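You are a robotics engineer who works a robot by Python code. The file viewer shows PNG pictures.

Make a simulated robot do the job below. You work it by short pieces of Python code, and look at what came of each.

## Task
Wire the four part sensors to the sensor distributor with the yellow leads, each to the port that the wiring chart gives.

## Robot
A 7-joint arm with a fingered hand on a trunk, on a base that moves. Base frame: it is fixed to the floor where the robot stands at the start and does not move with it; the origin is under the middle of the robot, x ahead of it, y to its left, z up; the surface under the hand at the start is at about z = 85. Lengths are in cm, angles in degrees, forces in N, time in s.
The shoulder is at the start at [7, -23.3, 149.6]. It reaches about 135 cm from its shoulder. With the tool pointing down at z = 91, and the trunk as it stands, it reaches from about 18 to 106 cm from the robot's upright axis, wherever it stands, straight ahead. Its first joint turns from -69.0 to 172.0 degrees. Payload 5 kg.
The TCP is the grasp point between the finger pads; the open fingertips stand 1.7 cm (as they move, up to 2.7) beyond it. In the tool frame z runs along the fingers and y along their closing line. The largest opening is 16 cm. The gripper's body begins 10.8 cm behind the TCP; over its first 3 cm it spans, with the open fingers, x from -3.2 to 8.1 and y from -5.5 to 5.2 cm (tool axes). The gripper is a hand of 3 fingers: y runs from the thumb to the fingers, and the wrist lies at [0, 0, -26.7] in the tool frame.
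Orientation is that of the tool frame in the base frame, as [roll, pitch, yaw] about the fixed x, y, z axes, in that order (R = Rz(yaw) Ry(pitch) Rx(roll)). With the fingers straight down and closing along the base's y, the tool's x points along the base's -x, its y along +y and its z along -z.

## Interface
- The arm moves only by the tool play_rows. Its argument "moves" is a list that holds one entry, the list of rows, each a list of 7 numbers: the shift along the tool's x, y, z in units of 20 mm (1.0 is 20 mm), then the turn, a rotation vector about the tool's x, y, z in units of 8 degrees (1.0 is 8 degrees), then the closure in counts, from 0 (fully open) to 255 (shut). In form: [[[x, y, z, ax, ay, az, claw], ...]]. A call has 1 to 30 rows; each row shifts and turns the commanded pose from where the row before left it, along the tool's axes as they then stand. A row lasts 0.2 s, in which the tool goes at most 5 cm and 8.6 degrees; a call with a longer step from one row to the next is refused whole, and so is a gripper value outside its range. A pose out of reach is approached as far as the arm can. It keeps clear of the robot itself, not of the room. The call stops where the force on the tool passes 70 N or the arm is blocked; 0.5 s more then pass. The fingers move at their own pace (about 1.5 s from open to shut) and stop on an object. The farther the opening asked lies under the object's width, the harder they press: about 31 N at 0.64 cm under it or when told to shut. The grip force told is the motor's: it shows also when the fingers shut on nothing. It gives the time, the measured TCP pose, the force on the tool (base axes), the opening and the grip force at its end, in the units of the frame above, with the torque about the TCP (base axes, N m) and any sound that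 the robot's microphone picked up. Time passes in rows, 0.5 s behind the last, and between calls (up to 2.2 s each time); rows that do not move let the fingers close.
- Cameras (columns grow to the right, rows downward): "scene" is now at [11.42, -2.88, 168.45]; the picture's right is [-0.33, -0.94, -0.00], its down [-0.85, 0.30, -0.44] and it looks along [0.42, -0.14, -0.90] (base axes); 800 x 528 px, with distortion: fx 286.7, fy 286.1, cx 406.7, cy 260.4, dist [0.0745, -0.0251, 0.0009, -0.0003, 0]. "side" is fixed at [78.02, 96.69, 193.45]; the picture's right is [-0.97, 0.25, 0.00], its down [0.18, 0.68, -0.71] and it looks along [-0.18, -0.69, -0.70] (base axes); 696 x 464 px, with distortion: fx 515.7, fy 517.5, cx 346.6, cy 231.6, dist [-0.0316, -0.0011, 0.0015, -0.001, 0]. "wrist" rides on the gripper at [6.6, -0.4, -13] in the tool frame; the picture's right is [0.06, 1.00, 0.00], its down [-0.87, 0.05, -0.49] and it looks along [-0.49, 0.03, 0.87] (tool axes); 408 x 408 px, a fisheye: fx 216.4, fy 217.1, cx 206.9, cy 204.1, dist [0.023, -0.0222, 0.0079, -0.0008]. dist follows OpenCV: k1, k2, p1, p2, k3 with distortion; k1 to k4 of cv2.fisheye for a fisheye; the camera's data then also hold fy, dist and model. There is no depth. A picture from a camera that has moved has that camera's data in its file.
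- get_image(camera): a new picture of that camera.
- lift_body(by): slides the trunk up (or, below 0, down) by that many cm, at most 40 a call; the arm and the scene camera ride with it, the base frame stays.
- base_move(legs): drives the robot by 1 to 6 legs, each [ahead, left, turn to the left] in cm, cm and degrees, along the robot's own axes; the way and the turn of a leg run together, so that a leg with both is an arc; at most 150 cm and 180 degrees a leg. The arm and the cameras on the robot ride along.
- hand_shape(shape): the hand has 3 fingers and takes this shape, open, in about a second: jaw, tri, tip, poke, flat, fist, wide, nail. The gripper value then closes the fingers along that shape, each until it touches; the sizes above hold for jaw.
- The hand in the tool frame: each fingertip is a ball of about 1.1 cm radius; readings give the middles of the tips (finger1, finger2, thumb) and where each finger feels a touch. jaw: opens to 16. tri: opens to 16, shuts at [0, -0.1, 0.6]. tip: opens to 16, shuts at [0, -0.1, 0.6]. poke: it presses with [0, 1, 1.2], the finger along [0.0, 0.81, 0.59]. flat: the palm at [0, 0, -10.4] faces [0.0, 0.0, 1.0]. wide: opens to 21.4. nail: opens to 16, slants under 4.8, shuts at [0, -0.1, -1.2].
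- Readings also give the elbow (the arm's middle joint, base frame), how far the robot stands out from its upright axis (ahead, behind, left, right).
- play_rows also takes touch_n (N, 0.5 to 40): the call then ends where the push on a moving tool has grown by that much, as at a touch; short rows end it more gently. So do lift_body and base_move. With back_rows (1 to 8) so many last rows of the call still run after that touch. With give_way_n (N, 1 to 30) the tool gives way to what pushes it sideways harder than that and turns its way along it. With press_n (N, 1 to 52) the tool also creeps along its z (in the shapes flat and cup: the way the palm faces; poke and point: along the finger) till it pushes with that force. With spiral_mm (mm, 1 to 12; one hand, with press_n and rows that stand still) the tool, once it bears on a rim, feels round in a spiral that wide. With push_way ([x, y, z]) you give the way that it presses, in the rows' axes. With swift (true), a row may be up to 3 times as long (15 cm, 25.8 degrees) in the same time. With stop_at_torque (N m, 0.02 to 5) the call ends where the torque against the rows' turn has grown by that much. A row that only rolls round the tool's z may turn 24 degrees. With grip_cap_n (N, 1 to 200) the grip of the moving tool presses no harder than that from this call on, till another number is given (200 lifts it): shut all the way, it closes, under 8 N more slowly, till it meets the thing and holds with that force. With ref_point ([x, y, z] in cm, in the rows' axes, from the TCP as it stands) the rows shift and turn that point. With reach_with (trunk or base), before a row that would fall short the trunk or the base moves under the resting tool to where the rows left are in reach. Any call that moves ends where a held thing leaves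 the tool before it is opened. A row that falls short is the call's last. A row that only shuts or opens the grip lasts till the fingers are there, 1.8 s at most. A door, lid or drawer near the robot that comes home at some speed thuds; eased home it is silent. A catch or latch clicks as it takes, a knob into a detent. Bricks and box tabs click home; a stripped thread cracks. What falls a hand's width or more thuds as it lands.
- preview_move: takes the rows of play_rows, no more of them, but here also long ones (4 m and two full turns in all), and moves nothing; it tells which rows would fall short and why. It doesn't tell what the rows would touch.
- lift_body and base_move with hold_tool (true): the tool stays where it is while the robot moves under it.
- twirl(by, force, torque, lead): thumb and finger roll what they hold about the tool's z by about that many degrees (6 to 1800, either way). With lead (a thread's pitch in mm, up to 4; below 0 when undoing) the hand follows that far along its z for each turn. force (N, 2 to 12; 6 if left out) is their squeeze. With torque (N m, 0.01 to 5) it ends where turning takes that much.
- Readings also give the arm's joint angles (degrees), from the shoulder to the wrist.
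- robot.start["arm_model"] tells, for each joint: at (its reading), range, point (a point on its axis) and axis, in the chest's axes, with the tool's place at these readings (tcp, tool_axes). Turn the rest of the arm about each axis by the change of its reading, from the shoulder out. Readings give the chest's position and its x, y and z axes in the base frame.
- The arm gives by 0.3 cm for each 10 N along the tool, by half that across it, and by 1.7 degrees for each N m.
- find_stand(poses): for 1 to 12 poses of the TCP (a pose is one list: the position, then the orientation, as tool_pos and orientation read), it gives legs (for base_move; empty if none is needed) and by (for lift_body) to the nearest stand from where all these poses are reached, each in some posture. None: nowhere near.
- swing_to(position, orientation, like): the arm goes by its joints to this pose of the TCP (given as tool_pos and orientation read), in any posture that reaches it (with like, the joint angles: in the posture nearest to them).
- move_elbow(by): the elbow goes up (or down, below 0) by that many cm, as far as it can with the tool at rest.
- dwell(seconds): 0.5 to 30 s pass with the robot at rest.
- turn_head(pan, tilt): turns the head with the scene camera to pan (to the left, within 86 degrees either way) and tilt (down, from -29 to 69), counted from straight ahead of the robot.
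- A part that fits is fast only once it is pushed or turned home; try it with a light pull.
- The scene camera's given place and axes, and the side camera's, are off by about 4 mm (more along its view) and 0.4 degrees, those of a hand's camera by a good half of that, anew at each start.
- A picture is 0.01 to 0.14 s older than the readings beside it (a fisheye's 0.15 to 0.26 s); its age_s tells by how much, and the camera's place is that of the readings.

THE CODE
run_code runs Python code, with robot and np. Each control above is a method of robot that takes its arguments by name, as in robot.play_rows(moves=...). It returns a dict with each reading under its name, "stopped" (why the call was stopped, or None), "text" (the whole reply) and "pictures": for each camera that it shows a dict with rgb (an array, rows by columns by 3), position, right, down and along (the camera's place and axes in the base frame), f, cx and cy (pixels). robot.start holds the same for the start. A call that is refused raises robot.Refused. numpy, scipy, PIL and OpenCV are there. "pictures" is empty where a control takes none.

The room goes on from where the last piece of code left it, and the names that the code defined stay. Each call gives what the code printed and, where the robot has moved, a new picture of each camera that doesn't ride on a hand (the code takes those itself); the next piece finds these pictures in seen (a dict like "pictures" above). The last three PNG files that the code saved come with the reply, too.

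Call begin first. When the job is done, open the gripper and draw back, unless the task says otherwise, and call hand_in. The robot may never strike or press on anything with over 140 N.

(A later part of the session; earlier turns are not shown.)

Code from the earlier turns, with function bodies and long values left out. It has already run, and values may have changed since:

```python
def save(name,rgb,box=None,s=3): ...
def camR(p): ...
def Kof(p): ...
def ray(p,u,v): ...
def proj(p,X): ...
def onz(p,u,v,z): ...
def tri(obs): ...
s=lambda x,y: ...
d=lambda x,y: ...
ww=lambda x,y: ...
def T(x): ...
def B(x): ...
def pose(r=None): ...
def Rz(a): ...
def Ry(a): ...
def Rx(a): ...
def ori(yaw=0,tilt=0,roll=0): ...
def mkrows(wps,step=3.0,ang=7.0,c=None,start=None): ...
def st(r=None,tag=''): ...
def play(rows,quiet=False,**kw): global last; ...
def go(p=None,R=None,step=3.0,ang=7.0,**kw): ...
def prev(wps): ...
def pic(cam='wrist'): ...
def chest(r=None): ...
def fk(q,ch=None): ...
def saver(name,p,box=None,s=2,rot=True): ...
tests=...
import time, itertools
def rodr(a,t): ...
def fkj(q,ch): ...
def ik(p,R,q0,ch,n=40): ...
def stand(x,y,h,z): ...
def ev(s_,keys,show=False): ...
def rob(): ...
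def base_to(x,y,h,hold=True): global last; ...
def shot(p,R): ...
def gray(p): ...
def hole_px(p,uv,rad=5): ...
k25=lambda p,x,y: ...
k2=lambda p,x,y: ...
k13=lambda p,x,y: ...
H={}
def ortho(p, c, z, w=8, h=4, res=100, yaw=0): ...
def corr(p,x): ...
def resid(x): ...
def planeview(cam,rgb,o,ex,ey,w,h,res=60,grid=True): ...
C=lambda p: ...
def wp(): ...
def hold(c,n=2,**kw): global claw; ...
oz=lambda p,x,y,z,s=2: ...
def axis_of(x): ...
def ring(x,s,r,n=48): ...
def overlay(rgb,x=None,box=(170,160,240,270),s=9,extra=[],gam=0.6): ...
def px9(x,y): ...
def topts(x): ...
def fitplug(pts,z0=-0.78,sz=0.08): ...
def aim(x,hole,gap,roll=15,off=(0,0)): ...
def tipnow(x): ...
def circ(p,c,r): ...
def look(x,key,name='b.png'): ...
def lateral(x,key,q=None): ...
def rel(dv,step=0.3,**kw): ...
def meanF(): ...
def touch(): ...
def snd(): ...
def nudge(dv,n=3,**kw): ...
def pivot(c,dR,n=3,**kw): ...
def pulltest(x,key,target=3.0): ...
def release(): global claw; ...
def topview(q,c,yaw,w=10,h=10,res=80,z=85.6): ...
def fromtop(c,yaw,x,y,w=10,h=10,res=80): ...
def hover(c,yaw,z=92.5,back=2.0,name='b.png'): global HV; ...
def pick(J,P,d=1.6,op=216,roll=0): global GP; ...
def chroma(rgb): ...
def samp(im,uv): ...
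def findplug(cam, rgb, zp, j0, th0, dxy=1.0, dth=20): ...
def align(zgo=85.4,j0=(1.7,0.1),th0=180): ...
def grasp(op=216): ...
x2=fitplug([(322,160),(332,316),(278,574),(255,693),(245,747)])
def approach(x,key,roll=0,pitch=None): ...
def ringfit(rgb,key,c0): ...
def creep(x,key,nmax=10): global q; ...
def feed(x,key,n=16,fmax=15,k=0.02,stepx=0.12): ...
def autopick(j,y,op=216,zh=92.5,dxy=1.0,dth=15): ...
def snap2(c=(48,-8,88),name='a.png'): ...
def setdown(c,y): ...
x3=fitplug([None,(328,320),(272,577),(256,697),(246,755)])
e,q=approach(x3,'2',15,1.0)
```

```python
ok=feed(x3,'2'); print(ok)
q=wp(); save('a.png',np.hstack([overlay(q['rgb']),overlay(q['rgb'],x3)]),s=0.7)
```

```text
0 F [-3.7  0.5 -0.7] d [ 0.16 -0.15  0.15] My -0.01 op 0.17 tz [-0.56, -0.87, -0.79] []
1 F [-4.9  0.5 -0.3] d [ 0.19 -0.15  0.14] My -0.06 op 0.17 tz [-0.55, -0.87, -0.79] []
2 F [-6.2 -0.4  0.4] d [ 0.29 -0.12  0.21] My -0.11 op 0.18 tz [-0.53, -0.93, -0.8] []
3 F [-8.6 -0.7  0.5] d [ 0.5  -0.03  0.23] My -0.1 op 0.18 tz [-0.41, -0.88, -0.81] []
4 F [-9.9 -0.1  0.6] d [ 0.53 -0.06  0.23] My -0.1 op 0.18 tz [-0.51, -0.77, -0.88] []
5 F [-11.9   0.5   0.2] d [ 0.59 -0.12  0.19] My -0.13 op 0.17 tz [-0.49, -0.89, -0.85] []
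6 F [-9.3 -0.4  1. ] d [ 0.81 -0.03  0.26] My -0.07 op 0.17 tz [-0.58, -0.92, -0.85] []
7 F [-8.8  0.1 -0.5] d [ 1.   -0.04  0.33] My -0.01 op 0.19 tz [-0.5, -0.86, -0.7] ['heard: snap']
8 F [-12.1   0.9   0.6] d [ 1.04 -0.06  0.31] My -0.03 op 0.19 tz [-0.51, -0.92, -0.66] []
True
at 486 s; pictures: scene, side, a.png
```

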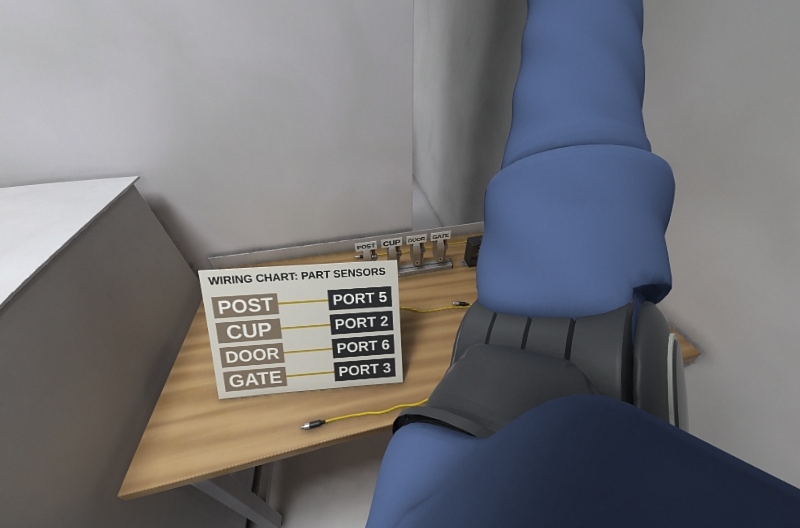

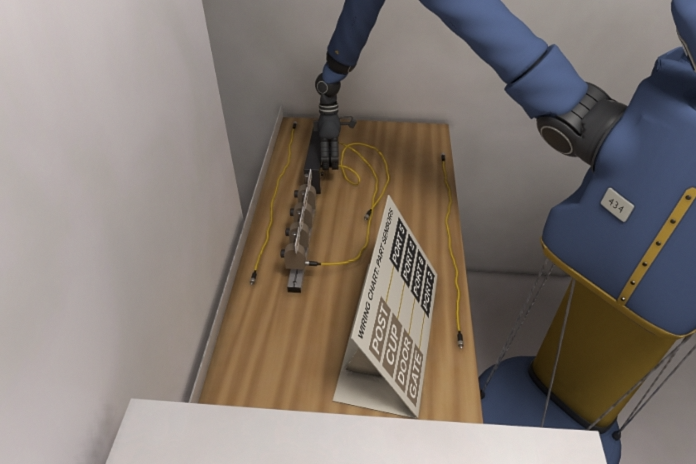

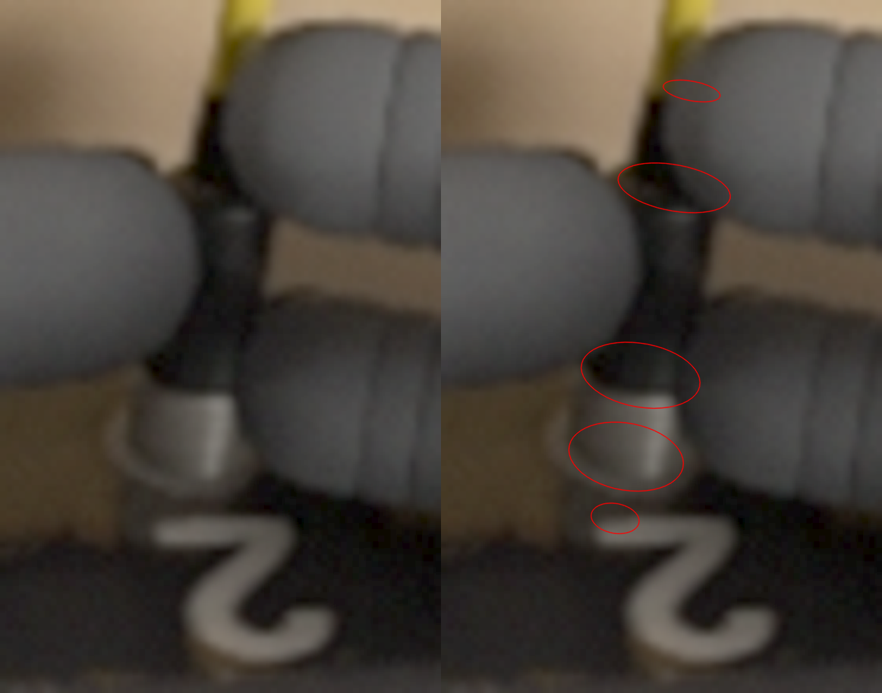

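```python
pulltest(x3,'2'); release()
go([52,-14,104],ori(5,0),quiet=True)
hold(190,2,quiet=True)
go([46,-8,108],ori(50,0))
robot.dwell(seconds=0.5); q=wp(); saver('c.png',q,s=2)
```

```text
0 F [-8.66  0.09  0.82] tip-hole [ 1.04 -0.04  0.31] []
1 F [-5.   -0.99  0.74] tip-hole [ 1.03 -0.02  0.32] []
2 F [-1.95  0.6  -0.11] tip-hole [ 1.02 -0.04  0.33] []
3 F [ 0.92  0.02 -0.65] tip-hole [ 1.   -0.04  0.34] []
4 F [ 4.85  0.01 -1.22] tip-hole [ 0.97 -0.05  0.35] []
relax [ 3.25 -0.4  -1.22]
 p [ 58.96 -16.48  90.65] ytr [ 5.7 -0.6 15.1] F [-0.3 -0.1  0.3] M [-0.    0.01  0.04] op 2.39 g 0.1 elb [ 42.  -5. 162.] J [-29, 132, -69, 104, 28, 31, 62] 
     mean force: [0.55, -0.22, 0.03] | joints allow a turn about the tool's z of: [130.0, -250.0]
 p [ 57.63 -17.39  94.6 ] ytr [ 5.7 -0.5 15.1] F [-0.5  1.1 -0.1] M [ 0.01 -0.01  0.02] op 2.39 g 0.2 elb [ 41.  -5. 165.] J [-26, 135, -73, 106, 29, 33, 62] 
     joints allow a turn about the tool's z of: [130.0, -250.0]
 p [ 45.78  -8.19 108.05] ytr [49.8 -0.   0.1] F [-0.2  0.3 -0.5] M [-0.01  0.03  0.01] op 3.89 g 0.0 elb [ 17. -14. 177.] J [12, 147, -59, 132, -29, 22, 9] 
     joints allow a turn about the tool's z of: [160.0, -180.0]
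at 501 s; pictures: scene, side, c.png
```

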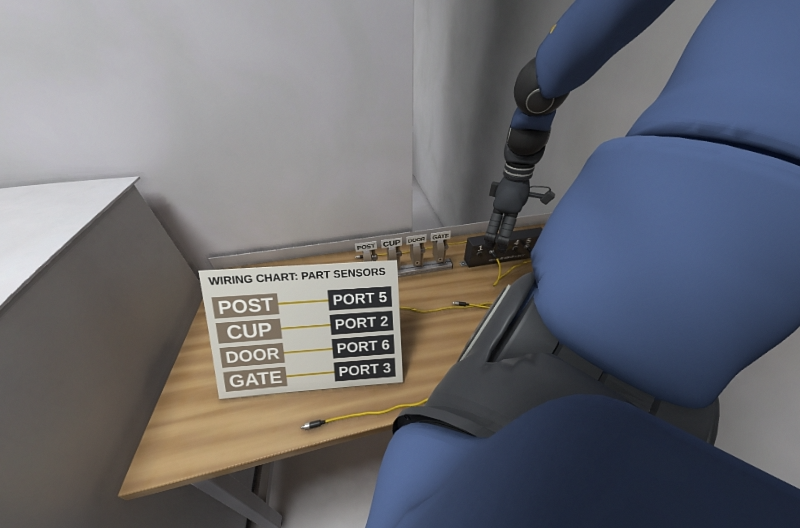

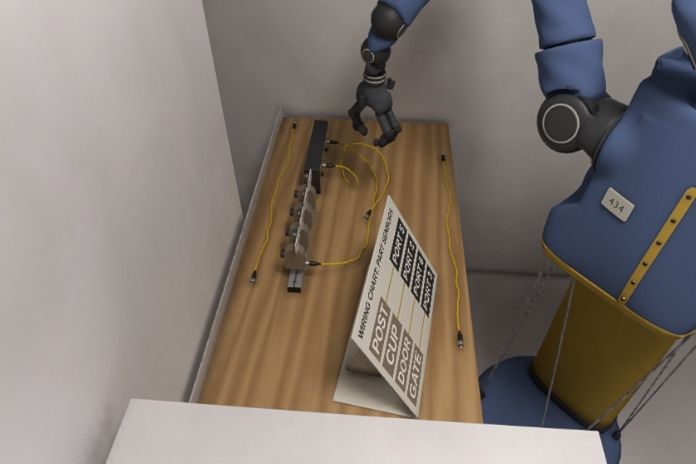

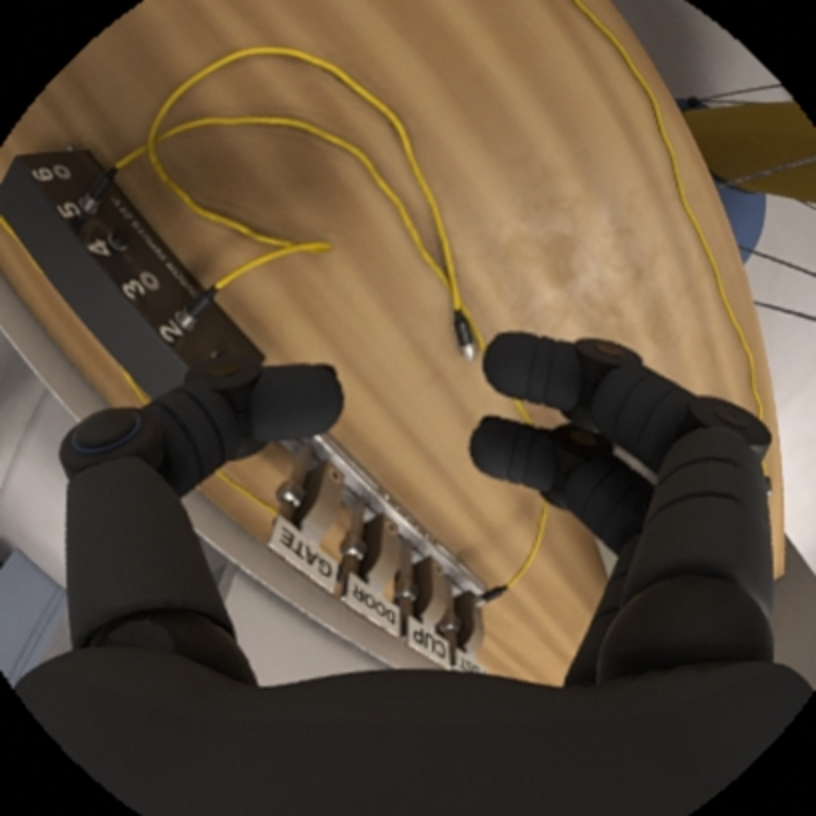

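```python
j=oz(q,459,310,85.6); t=oz(q,470,361,85.6); y=np.degrees(np.arctan2(*(t-j)[1::-1])); print(j,y)
hold(205,2,quiet=True)
q=hover(j[:2],y,z=91,back=0)
print(findplug(q,q['rgb'],85.6,j,y))
```

```text
[44.74 -2.6  85.6 ] 67.48889395427489
 p [44.83 -2.5  91.01] ytr [67.4 -0.3 -0.1] F [ 0.3  0.5 -0.1] M [-0.01  0.04  0.02] op 2.92 g 0.1 elb [ 29. -24. 160.] J [14, 124, -58, 133, -39, 0, -4] 
     joints allow a turn about the tool's z of: [170.0, -170.0]
(array([44.67, -2.75, 67.49]), np.float64(-0.40178680419921875), np.float64(-0.1799999999999995))
at 504 s; pictures: scene, side, b.png
```

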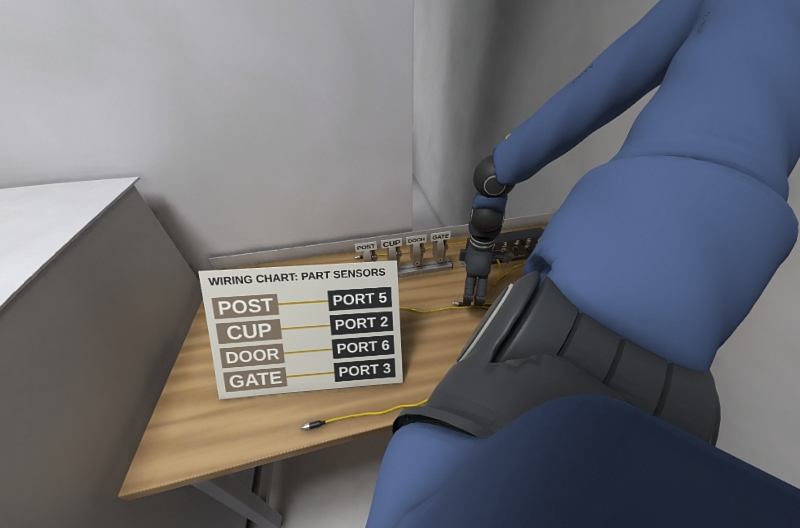

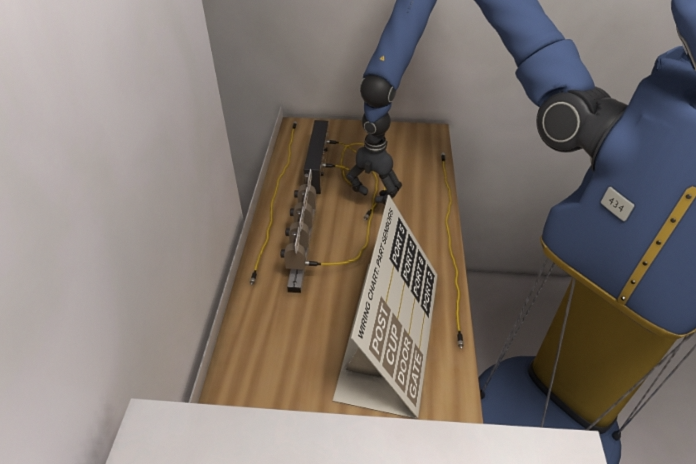

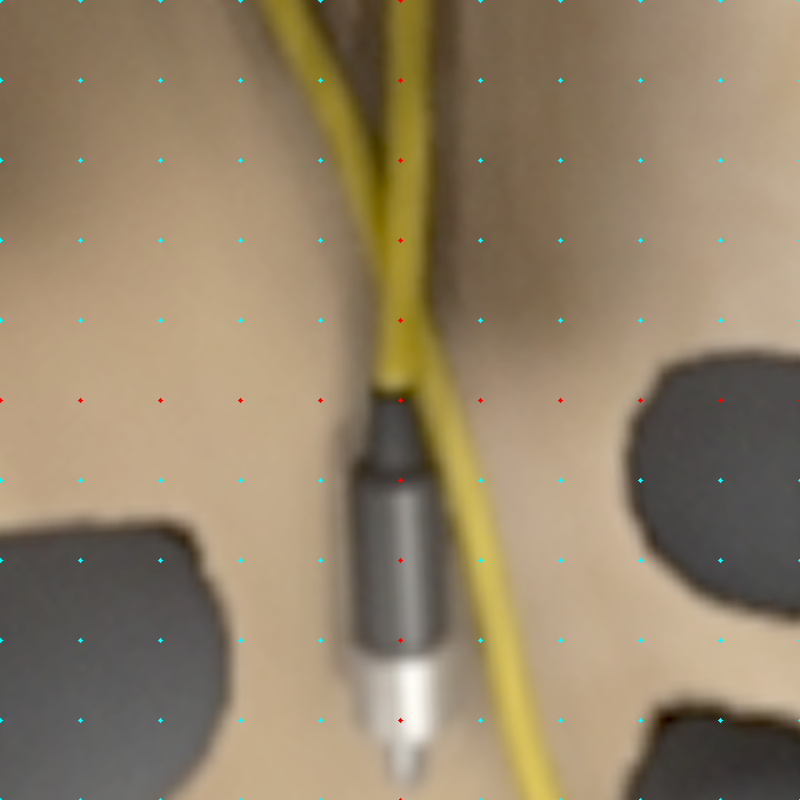

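```python
y=67.5; f=Rz(y)@[1,0,0]; l=Rz(y)@[0,1,0]; g=np.array([44.67,-2.75,0])+2.3*f
go([g[0],g[1],87],ori(y,0),step=1,quiet=True)
go([g[0],g[1],85.45],ori(y,0),step=0.3,touch_n=2.5)
rel(-l*5.5,step=0.4,touch_n=5)
rel(l*1.0,quiet=True); rel([0,0,4],step=0.8,quiet=True)
robot.dwell(seconds=0.5); q=wp(); saver('c.png',q,s=1.5)
g2_=pose()[0]-2.3*f
v,sc,s0=findplug(q,q['rgb'],85.6,g2_,y-10,1.5,25); print(v,sc)
```

```text
p [45.39 -0.63 85.47] ytr [68.   0.2  0. ] F [-0.2  0.5  0.4] M [-0.    0.04 -0.01] op 2.92 g 0.1 elb [ 33. -25. 154.] J [11, 117, -57, 131, -40, -5, -4] 
     joints allow a turn about the tool's z of: [170.0, -170.0]
 p [50.38 -2.73 85.31] ytr [67.8  0.4  0. ] F [ 0.5  0.8 -0.5] M [ 0.    0.02 -0.02] op 2.93 g 0.1 elb [ 33. -25. 154.] J [11, 116, -56, 125, -40, 0, -7] 
     joints allow a turn about the tool's z of: [180.0, -170.0]
[47.67 -3.67 49.83] -0.3551400899887085
at 514 s; pictures: scene, side, c.png
```

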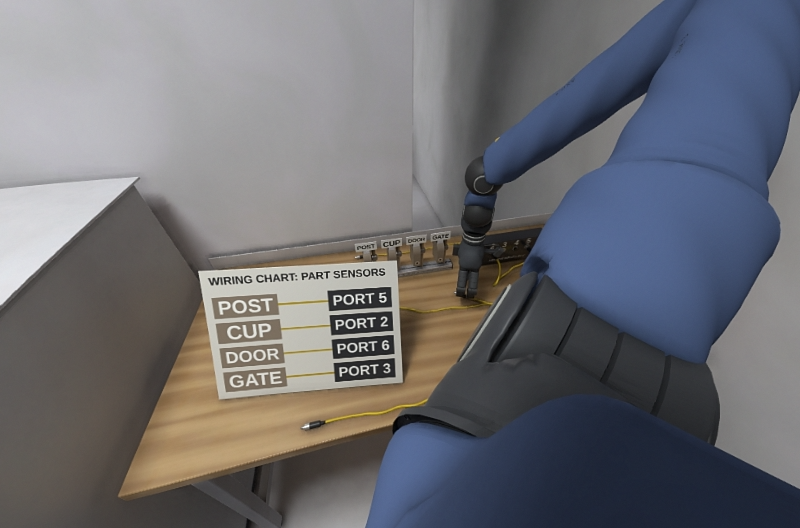

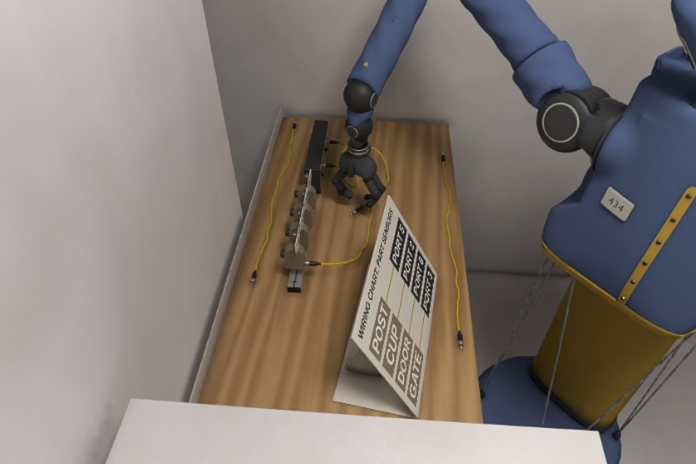

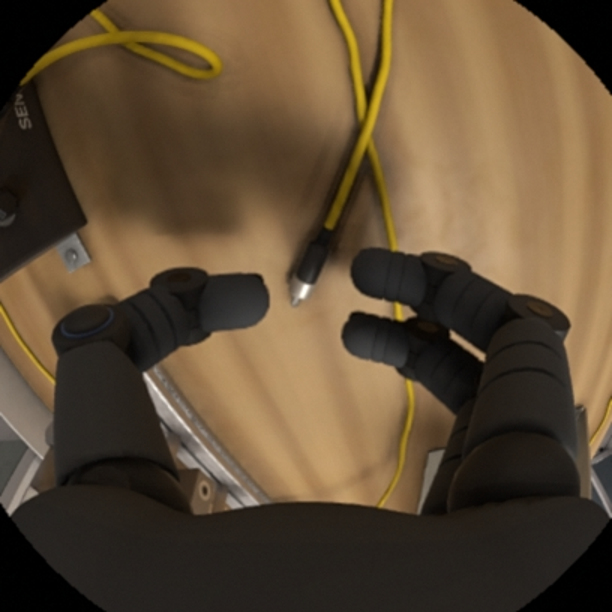

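```python
hold(220,2,quiet=True)
ok=autopick(v[:2],v[2],op=220,zh=91); print(ok)
q=wp(); save('b.png',np.hstack([overlay(q['rgb']),overlay(q['rgb'],x2)]),s=1); saver('c.png',q,s=1.2)
```

```text
hover [47.61 -3.72 48.98] -0.36 -0.14
  seen [  1.68   0.01 179.46] -0.39 -0.02
  seen [  1.73   0.17 181.1 ] -0.41 -0.04
 p [48.88 -2.38 84.89] ytr [50.3  0.1 -0.1] F [ 1.8 -0.1  3.9] M [-0.01 -0.    0.01] op 2.2 g 0.1 elb [ 32. -25. 153.] J [12, 116, -57, 126, -41, -2, 11] 
     mean force: [0.62, -0.52, 4.13] | touch: [[1.48, 1.91, -0.14], [-1.51, 1.86, -0.11], [0.06, -2.35, -0.11]] | joints allow a turn about the tool's z of: [160.0, -190.0]
 p [48.87 -2.34 84.85] ytr [50.3  0.1 -0. ] F [-0.8 -0.2  5.2] M [0.02 0.04 0.  ] op 0.68 g 4.7 elb [ 33. -25. 153.] J [12, 116, -57, 126, -41, -2, 11] 
     mean force: [-0.62, 0.52, 3.65] | touch: [[1.56, 0.9, -0.45], [-1.54, 0.79, -0.72], [-0.12, -0.79, -0.91]] | joints allow a turn about the tool's z of: [160.0, -190.0]
 p [48.87 -2.32 87.57] ytr [50.3  0.1 -0. ] F [-0.2  0.3  0.5] M [-0.01 -0.01 -0.01] op 0.64 g 5.0 elb [ 31. -25. 156.] J [13, 118, -56, 128, -42, 0, 12] 
     touch: [[1.55, 0.37, -0.82], [-1.63, 0.41, -0.97], [0.01, -0.72, -1.0]] | joints allow a turn about the tool's z of: [160.0, -190.0]
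 p [48.86 -2.33 87.56] ytr [50.3  0.1 -0. ] F [ 0.4  0.3 -0.3] M [ 0.03  0.   -0.02] op 0.39 g 18.3 elb [ 31. -25. 156.] J [13, 118, -56, 128, -42, 0, 12] 
     mean force: [-0.26, 0.42, -0.05] | touch: [[1.41, 0.39, -0.86], [-1.59, 0.38, -1.03], [-0.11, -0.65, -0.98]] | joints allow a turn about the tool's z of: [160.0, -190.0]
True
at 531 s; pictures: scene, side, b.png, c.png
```

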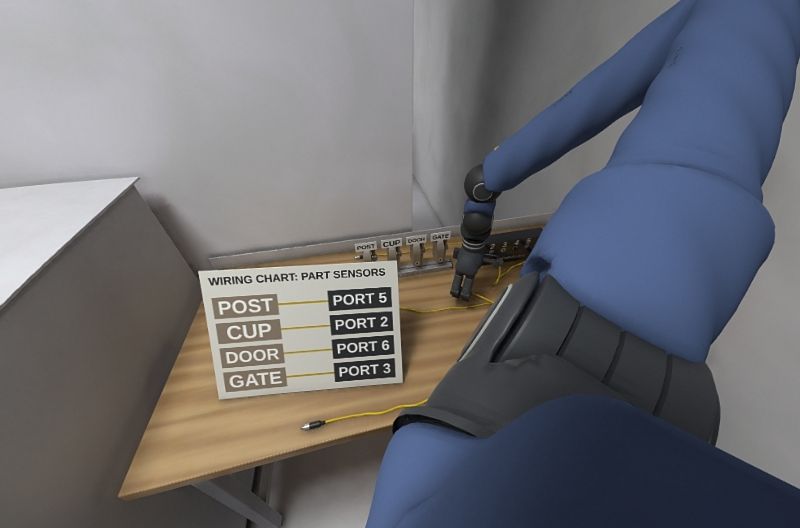

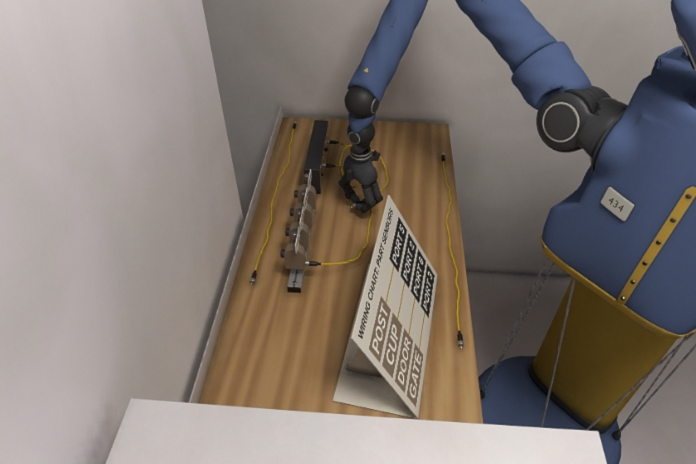

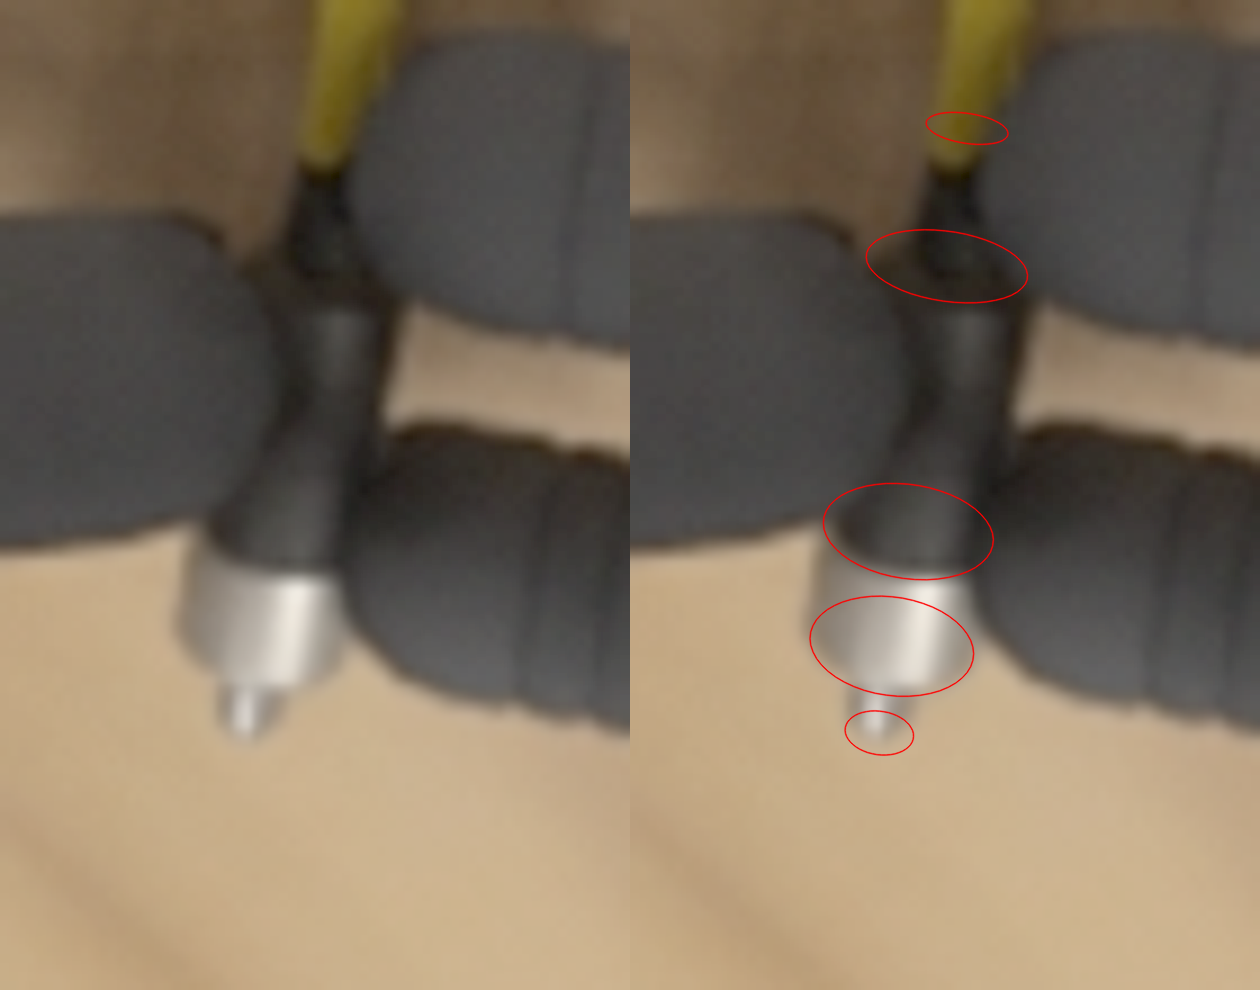

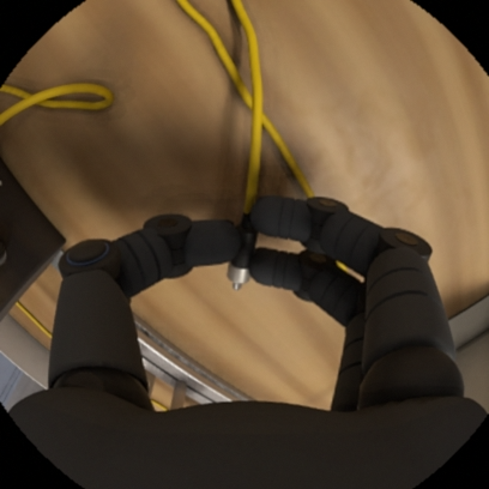

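```python
x4=fitplug([None,(338,314),(280,572),(258,691),(246,746)])
x4[4]=-0.5; x4[3]=4.5
go([50,2,95],ori(10,0),step=1.0,ang=3,quiet=True)
go([53,14,95],ori(4,0,8),step=1.0,ang=3,quiet=True)
go(*aim(x4,H['CUP'],3.0,roll=12),step=0.8,ang=3)
e,q=approach(x4,'CUP',12,0.5)
creep(x4,'CUP')
save('a.png',np.hstack([overlay(q['rgb']),overlay(q['rgb'],x4)]),s=0.7); saver('c.png',q,s=1.3)
```

```text
plug [-2.22 -0.06 -0.81  6.9  -0.31] tip [-3.07 -0.17 -0.81] axis [-0.99 -0.12 -0.01] res [ 0.   0.  -0.3  0.7  0.4 -0.7 -0.1 -0.2 -0.   0.5 -0.2 -0.1]
 p [55.08 18.19 90.26] ytr [ 4.1  0.6 12. ] F [-1.5  0.3 -0.3] M [-0.01 -0.01  0.  ] op 0.38 g 17.8 elb [ 38. -25. 141.] J [11, 101, -30, 124, -58, 3, 67] 
     touch: [[1.52, 0.39, -0.8], [-1.63, 0.3, -1.05], [-0.06, -0.69, -1.0]] | joints allow a turn about the tool's z of: [100.0, -240.0]
hole px [195.08 256.09] 23 seen hole [61.18 17.81 91.1 ] hole-tip [ 1.56  0.01 -0.1 ]
hole px [194.09 249.72] 19 seen hole [61.18 17.87 91.07] hole-tip [ 0.96 -0.13 -0.14]
0 ring [61.18 17.99 91.15] 38 e [ 0.96 -0.   -0.07] F [-0.06 -0.44  0.4 ]
1 ring [61.18 17.92 91.17] 35 e [ 0.57 -0.02  0.12] F [-0.18  0.04  0.33]
2 ring [61.18 17.89 91.14] 39 e [0.41 0.04 0.03] F [-0.31  0.18 -0.24]
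3 ring [61.18 17.92 91.2 ] 33 e [ 0.28 -0.06  0.05] F [-0.29  0.38 -0.22]
4 ring [61.18 17.74 91.34] 31 e [ 0.14 -0.02  0.03] F [0.11 0.07 0.14]
5 ring [61.18 17.87 91.19] 37 e [ 0.06  0.01 -0.05] F [ 0.05  0.43 -0.55]
6 ring [61.18 17.87 91.35] 32 e [-0.14 -0.    0.13] F [-1.61  0.8   0.64]
7 ring [61.18 17.88 91.3 ] 35 e [-0.15  0.01  0.05] F [-1.91  0.31  0.07]
at 551 s; pictures: scene, side, a.png, c.png
```

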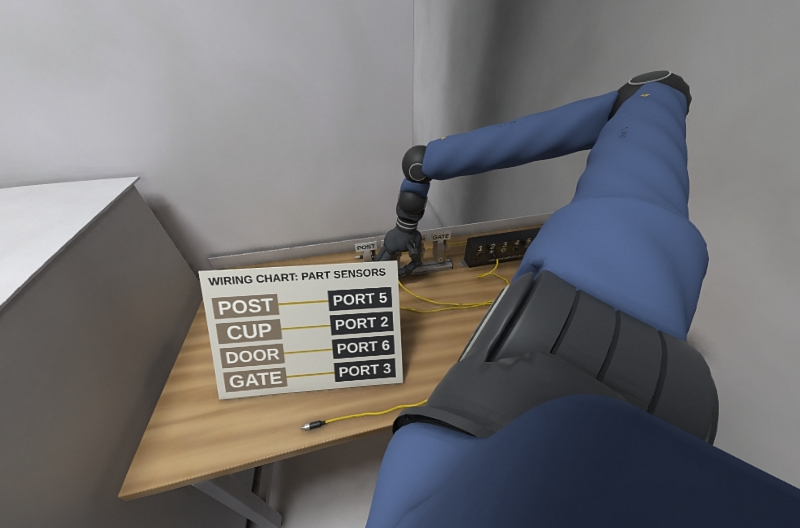

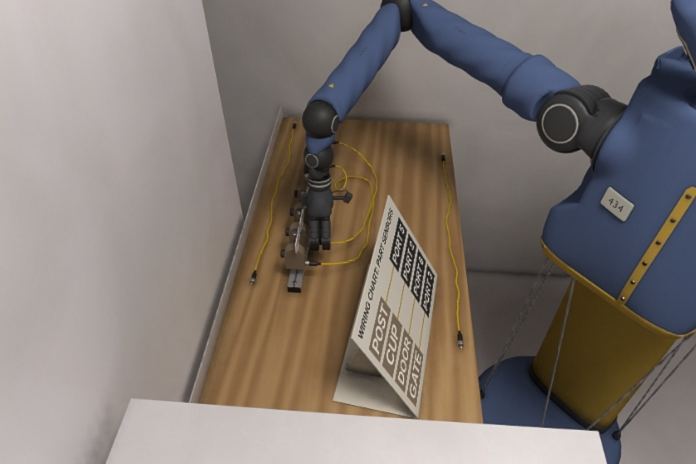

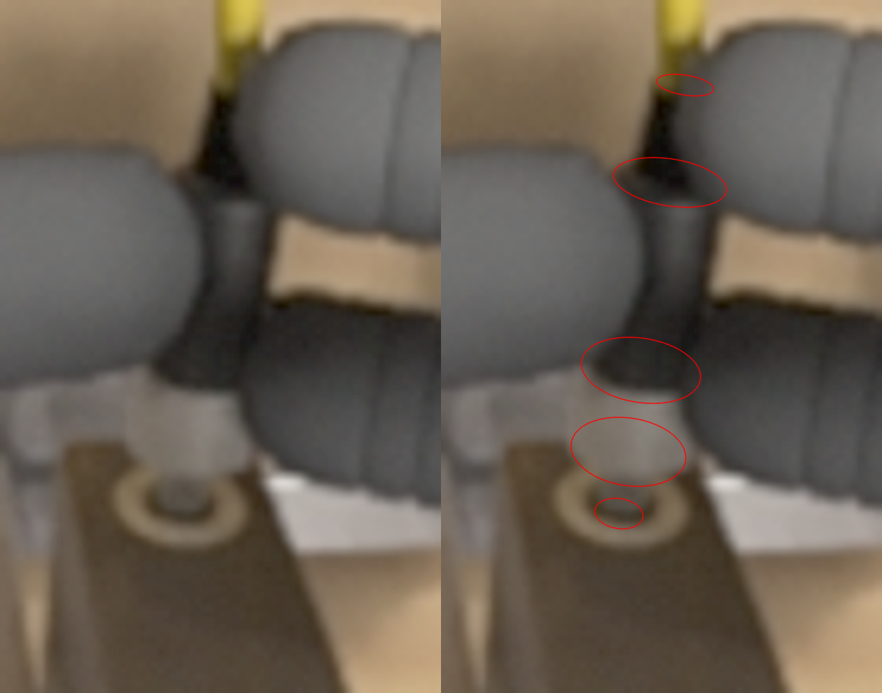

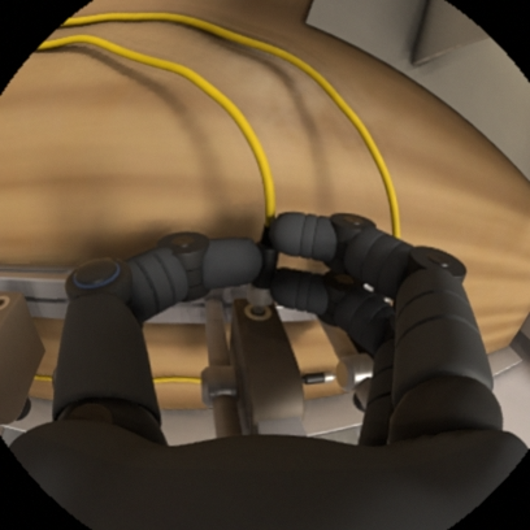

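```python
ok=feed(x4,'CUP'); print(ok)
if ok: pulltest(x4,'CUP')
q=wp(); save('a.png',np.hstack([overlay(q['rgb']),overlay(q['rgb'],x4)]),s=0.7)
```

```text
0 F [-3.2  0.5 -0.4] d [ 0.16 -0.15  0.22] My -0.03 op 0.16 tz [-0.45, -0.81, -0.72] []
1 F [-3.7 -0.3 -0.1] d [ 0.21 -0.06 -0.02] My -0.02 op 0.13 tz [-0.35, -0.85, -0.75] []
2 F [-6.8 -1.1  0.9] d [0.32 0.1  0.13] My -0.09 op 0.13 tz [-0.42, -0.91, -0.73] []
3 F [-7.2 -0.6  0.7] d [0.34 0.09 0.14] My -0.07 op 0.13 tz [-0.42, -0.94, -0.69] []
4 F [-11.   -0.6   0.4] d [ 0.41 -0.08  0.03] My -0.09 op 0.13 tz [-0.37, -0.88, -0.72] []
5 F [-12.8   0.1   0.8] d [ 0.45 -0.1   0.04] My -0.12 op 0.13 tz [-0.39, -0.93, -0.68] []
6 F [-15.5   0.3   1.3] d [ 0.61 -0.04  0.12] My -0.12 op 0.13 tz [-0.41, -0.87, -0.67] []
7 F [-15.6   0.2   1.5] d [ 0.61 -0.04  0.12] My -0.12 op 0.13 tz [-0.47, -0.88, -0.74] []
8 F [-14.1   0.4  -0. ] d [ 0.68 -0.1   0.17] My -0.06 op 0.06 tz [-0.37, -0.75, -0.61] []
9 F [-12.6  -1.3   0.8] d [ 0.65 -0.02  0.17] My -0.06 op 0.13 tz [-0.39, -0.91, -0.58] []
10 F [-12.6  -0.7   0.6] d [ 0.76 -0.13  0.13] My -0.07 op 0.13 tz [-0.42, -0.79, -0.58] []
11 F [-12.6  -0.    0.4] d [ 0.93 -0.07  0.19] My -0.04 op 0.11 tz [-0.41, -0.81, -0.61] ['heard: snap']
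True
0 F [-9.   -1.42  0.83] tip-hole [ 0.92 -0.05  0.2 ] []
1 F [-3.15 -1.69  0.26] tip-hole [ 0.9  -0.03  0.21] []
2 F [ 4.14 -0.3  -1.  ] tip-hole [ 0.87 -0.06  0.24] []
at 565 s; pictures: scene, side, a.png
```

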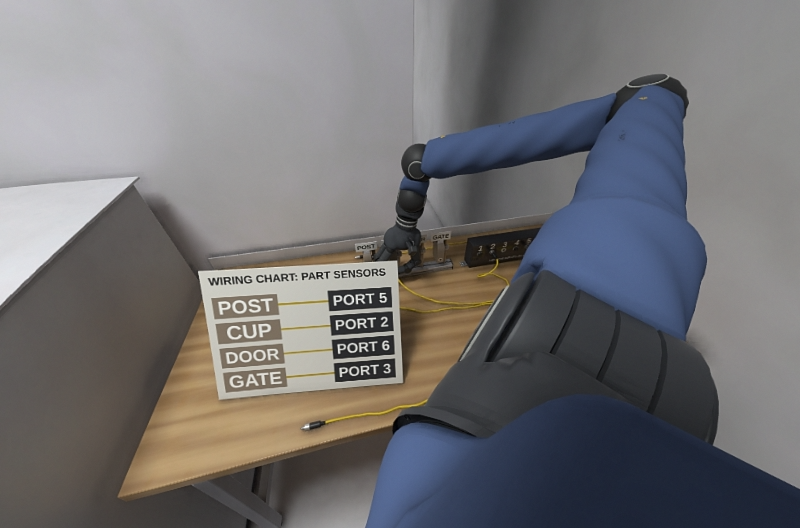

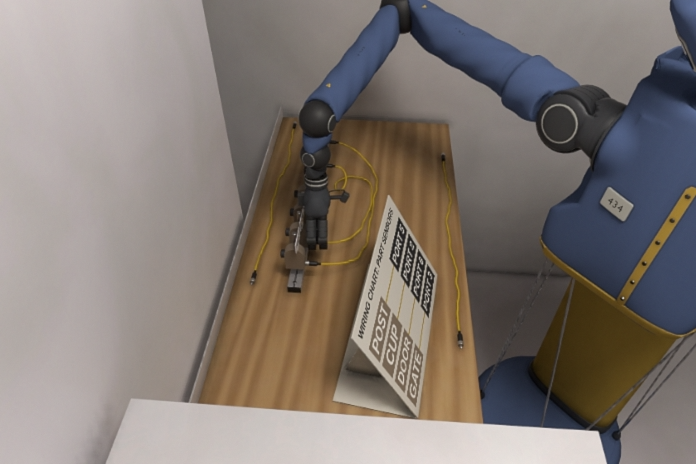

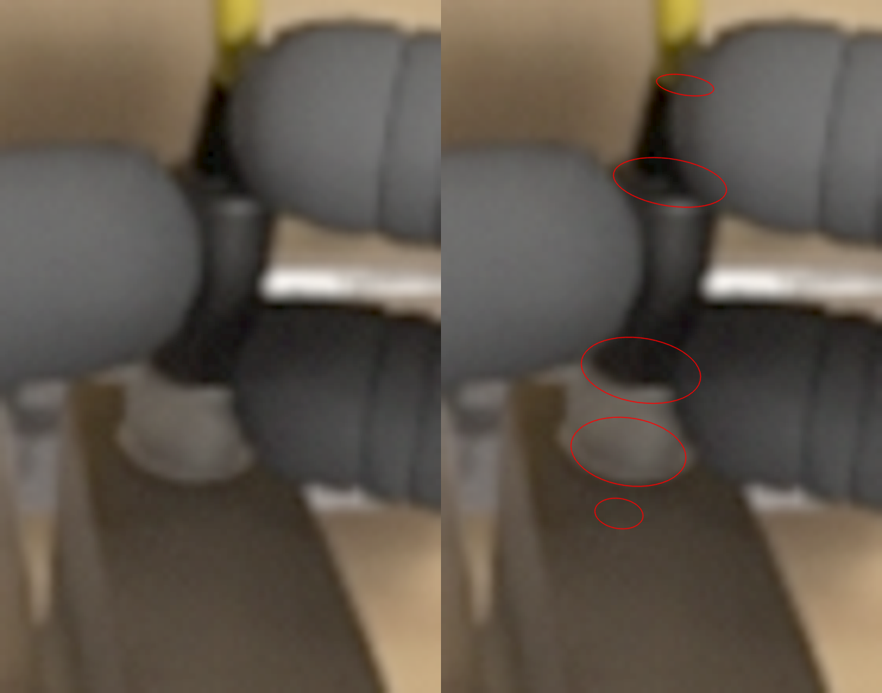

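```python
release()
go([54,8,104],ori(0,0),quiet=True)
go([46,-6,108],ori(20,0))
tests['door']=([58,10,90],ori(4,0,12)); tests['mid']=([24,5,95],ori(70,0)); tests['fl_up']=([21,38,100],ori(90,0))
res=[]
for s_ in itertools.product([-38,-30,-22],[35,48,60],[40,55,70],[130,142]):
    res.append((ev(s_,['fl','fl_up','mid','door']),s_))
res.sort(reverse=True)
for x in res[:8]: print(np.round(x[0]),x[1])
ev(res[0][1],['fl','fl_up','mid','door','fr','port6'],True)
sd=pic('side'); hd=pic('scene'); print(onz(sd,459,333,85.6),onz(sd,461,349,85.6),onz(hd,324,423,85.6),onz(hd,301,428,85.6))
```

```text
relax [ 2.82  0.58 -1.45]
 p [58.92 17.83 90.67] ytr [ 4.7  0.1 12.2] F [ 0.9 -0.3  0.2] M [-0.01  0.01  0.  ] op 2.39 g 0.1 elb [ 39. -25. 139.] J [10, 98, -26, 118, -62, 5, 63] 
     mean force: [1.06, -0.28, -0.51] | joints allow a turn about the tool's z of: [110.0, -240.0]
 p [57.84 17.09 94.48] ytr [ 4.7  0.1 12.2] F [-0.1  1.  -0.1] M [0.01 0.03 0.01] op 2.39 g 0.0 elb [ 37. -26. 144.] J [12, 103, -28, 120, -60, 9, 65] 
     joints allow a turn about the tool's z of: [110.0, -240.0]
 p [ 46.    -6.03 108.03] ytr [20.  -0.1 -0.3] F [-0.2  1.  -0.4] M [ 0.01  0.   -0.04] op 2.39 g 0.1 elb [ 15. -29. 164.] J [33, 134, -53, 132, -58, 18, 39] 
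     joints allow a turn about the tool's z of: [130.0, -210.0]
[ 3. 17.] (-38, 60, 70, 142)
[2. 3.] (-38, 60, 40, 142)
[  2. -22.] (-38, 35, 40, 130)
[ 1. -8.] (-38, 48, 40, 142)
[ 1. 11.] (-38, 60, 55, 142)
[ -2. -10.] (-38, 35, 55, 142)
[ -4. -20.] (-38, 35, 40, 142)
[-5.  2.] (-38, 60, 40, 130)
   fl [  17.  116. -106.  135.   -3.  -20.  -26.] 0.0 9 [ 33.  34. 163.]
   fl_up [  30.  139. -107.  141.  -18.   -7.  -31.] 0.0 3 [ 16.  25. 177.]
   mid [  42.  140. -140.  110.   -4.   15.  -37.] 0.0 7 [ 12.  17. 171.]
   door [  53.  117. -137.   68.    0.   46.   47.] 0.0 10 [ 28.  22. 154.]
   fr [-66.  27.  86.  30. -81.  -8.  37.] 16.5 -49 [ -1.   7. 122.]
   port6 [  98.  122. -147.    4.   -2.   76.   35.] 28.7 -86 [ 23.  16. 135.]
[20.63 41.51 85.6 ] [20.52 46.1  85.6 ] [21.58 40.57 85.6 ] [21.79 45.37 85.6 ]
at 573 s; pictures: scene, side
```

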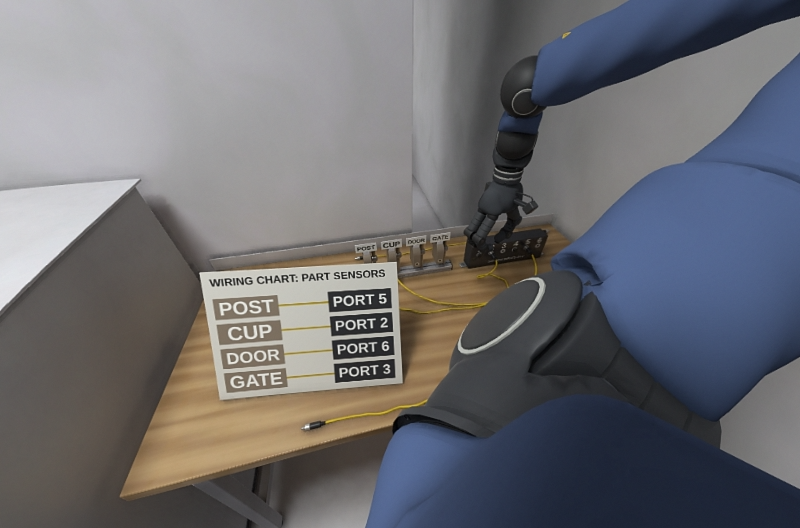

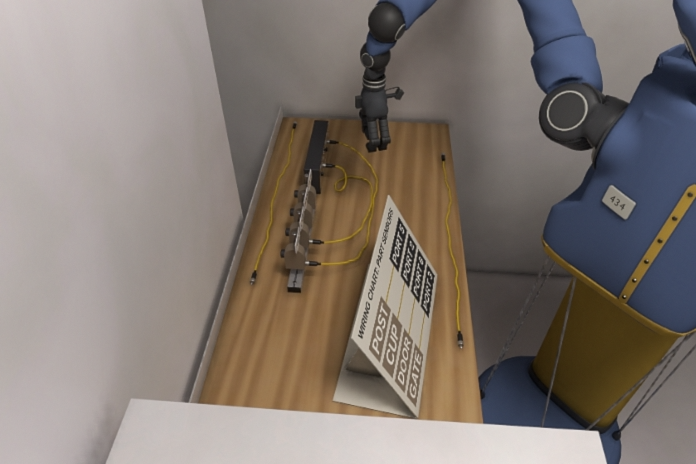

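```python
prev([([34,-28,104],ori(-50,0)),([21,-30,93],ori(-90,0)),([21,-31,85],ori(-90,0)),([24,-45,91],ori(-90,0))])
go([34,-28,104],ori(-50,0))
ok=autopick([20.9,-29.3],-90); print(ok)
q=wp(); save('b.png',np.hstack([overlay(q['rgb']),overlay(q['rgb'],x2)]),s=0.7)
```

```text
would fall short: row 5, 6, 7, 8, 9 (row 5: joint 2, 5 at its end (1 is at the shoulder); short by 4.8 cm and 11.0 degrees; another posture of the arm reaches the last pose; with reach_with the robot looks for a place from which the rows are in reach)
fingertips at the last pose, as now bent (base frame): [[11.1, -49.5, 92.2], [10.1, -52.4, 92.1], [6.0, -49.4, 92.2]]
 p [ 33.94 -28.   103.9 ] ytr [-50.2   0.1   0.1] F [0.3 0.8 0.1] M [ 0.   -0.03  0.01] op 2.39 g 0.0 elb [ -4. -34. 160.] J [54, 147, -83, 127, -60, 15, 78] 
     joints allow a turn about the tool's z of: [90.0, -250.0]
NOT THERE p [ 30.89 -28.37 101.07] ytr [-60.5  -0.    0. ] F [-0.2 -0.6 -0.6] M [-0.01 -0.01  0.01] op 2.39 g 0.0 elb [-11. -39. 142.] J [79, 147, -85, 128, -84, 7, 84] 
     out of reach, approached as far as the arm can: row 2 (row 2: joint 2, 5 at its end (1 is at the shoulder); short by 0.6 cm and 1.0 degrees) | joints allow a turn about the tool's z of: [90.0, -250.0]
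False
at 578 s; pictures: scene, side, b.png
```

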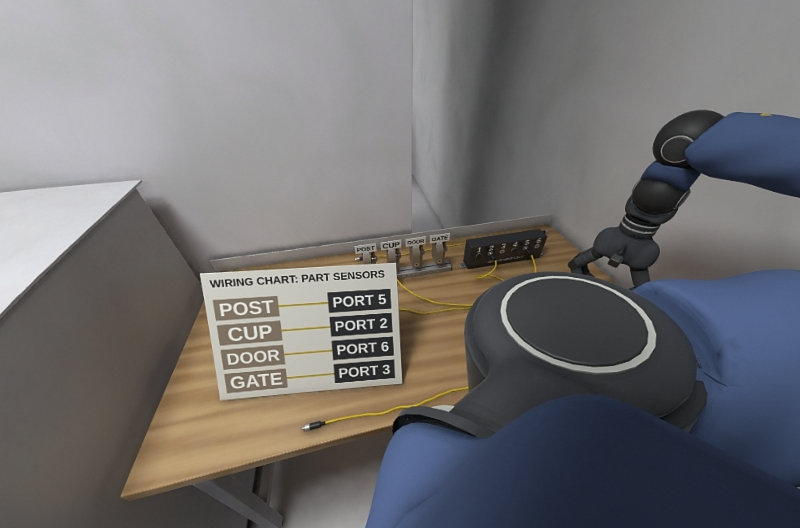

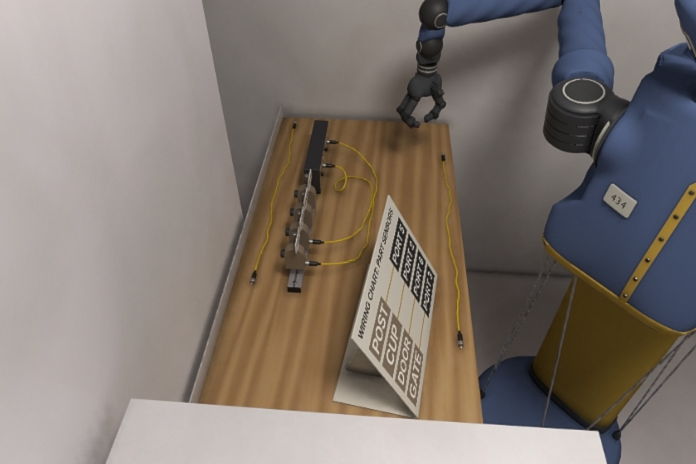

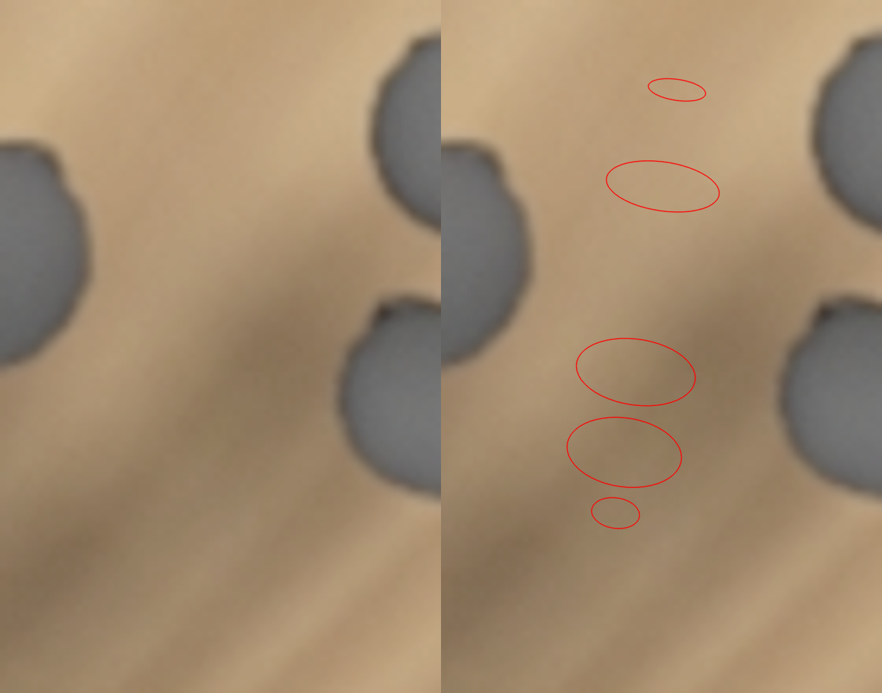

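```python
tests['fr2']=([24,-45,91],ori(-90,0)); tests['drag']=([46,-44,120],ori(-75,0)); tests['port6r']=([58.5,-34,90.5],ori(4,0,15)); tests['frh']=([21,-30,93],ori(-90,0))
res=[]
for s_ in itertools.product([-38,-30,-22],[20,30,40],[5,18,30],[132,142,152]):
    res.append((ev(s_,['frh','fr2','drag','port6r']),s_))
res.sort(reverse=True)
for x in res[:8]: print(np.round(x[0]),x[1])
ev(res[0][1],['fr','frh','fr2','drag','port6r','door'],True)
```

```text
[ 24. -27.] (-22, 40, 30, 152)
[ 21. -36.] (-22, 30, 30, 152)
[ 21. -35.] (-30, 30, 30, 142)
[ 19. -34.] (-38, 30, 30, 132)
[ 19. -26.] (-22, 40, 30, 142)
[ 18. -30.] (-22, 40, 18, 132)
[ 17. -40.] (-30, 30, 18, 132)
[ 17. -26.] (-30, 40, 30, 142)
   fr [   9.  106. -103.  105.    3.    1.  117.] 0.0 39 [ 21. -26. 164.]
   frh [  16.  114. -104.  111.   -3.    2.  114.] 0.0 33 [ 17. -26. 171.]
   fr2 [  18.  109. -111.   91.    2.   17.  114.] 0.0 36 [ 18. -27. 166.]
   drag [ 18. 123. -76.  84. -39.  36.  89.] 0.0 24 [ 13. -23. 179.]
   port6r [-10.  89. -37.  55. -48.  40.   1.] 0.0 36 [ 26. -24. 149.]
   door [-57. 112.   3. 100. -23.  11.  52.] 0.0 9 [ 39. -12. 161.]
at 578 s; pictures: none, as the robot has not moved
```

```python
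go([38,-27,102],ori(-60,0))
last=robot.lift_body(by=16,hold_tool=True); st()
base_to(-25,36,30)
prev([([21,-30,93],ori(-90,0)),([21,-31,85],ori(-90,0)),([24,-45,91],ori(-90,0)),([46,-44,120],ori(-75,0)),([55,-34,91],ori(4,0,15))])
```

```text
p [ 37.7  -26.92 101.87] ytr [-59.9  -0.2  -0.3] F [-0.2  0.5  0.1] M [-0.03  0.01  0.  ] op 2.39 g 0.0 elb [ -2. -38. 150.] J [65, 141, -82, 124, -73, 11, 88] 
     joints allow a turn about the tool's z of: [80.0, -260.0]
 p [ 37.61 -26.98 101.96] ytr [-59.9  -0.1  -0. ] F [ 0.1 -0.7  0.2] M [0.02 0.01 0.01] op 2.39 g 0.0 elb [  3. -40. 159.] J [72, 134, -102, 120, -62, -2, 86] 
base p [ 37.88 -26.83 102.1 ] ytr [-59.6   0.3  -0.2] F [0.2 0.2 0.7] M [-0.01  0.01  0.01] op 2.39 g 0.0 elb [ -1. -36. 155.] J [70, 118, -94, 109, -67, 1, 82] 
   stand [-25.56  35.88  30.3  147.8 ]
every row is in reach
fingertips at the last pose, as now bent (base frame): [[40.4, -47.4, 92.7], [43.3, -48.1, 92.6], [40.6, -52.3, 91.6]]
at 586 s; pictures: scene, side
```

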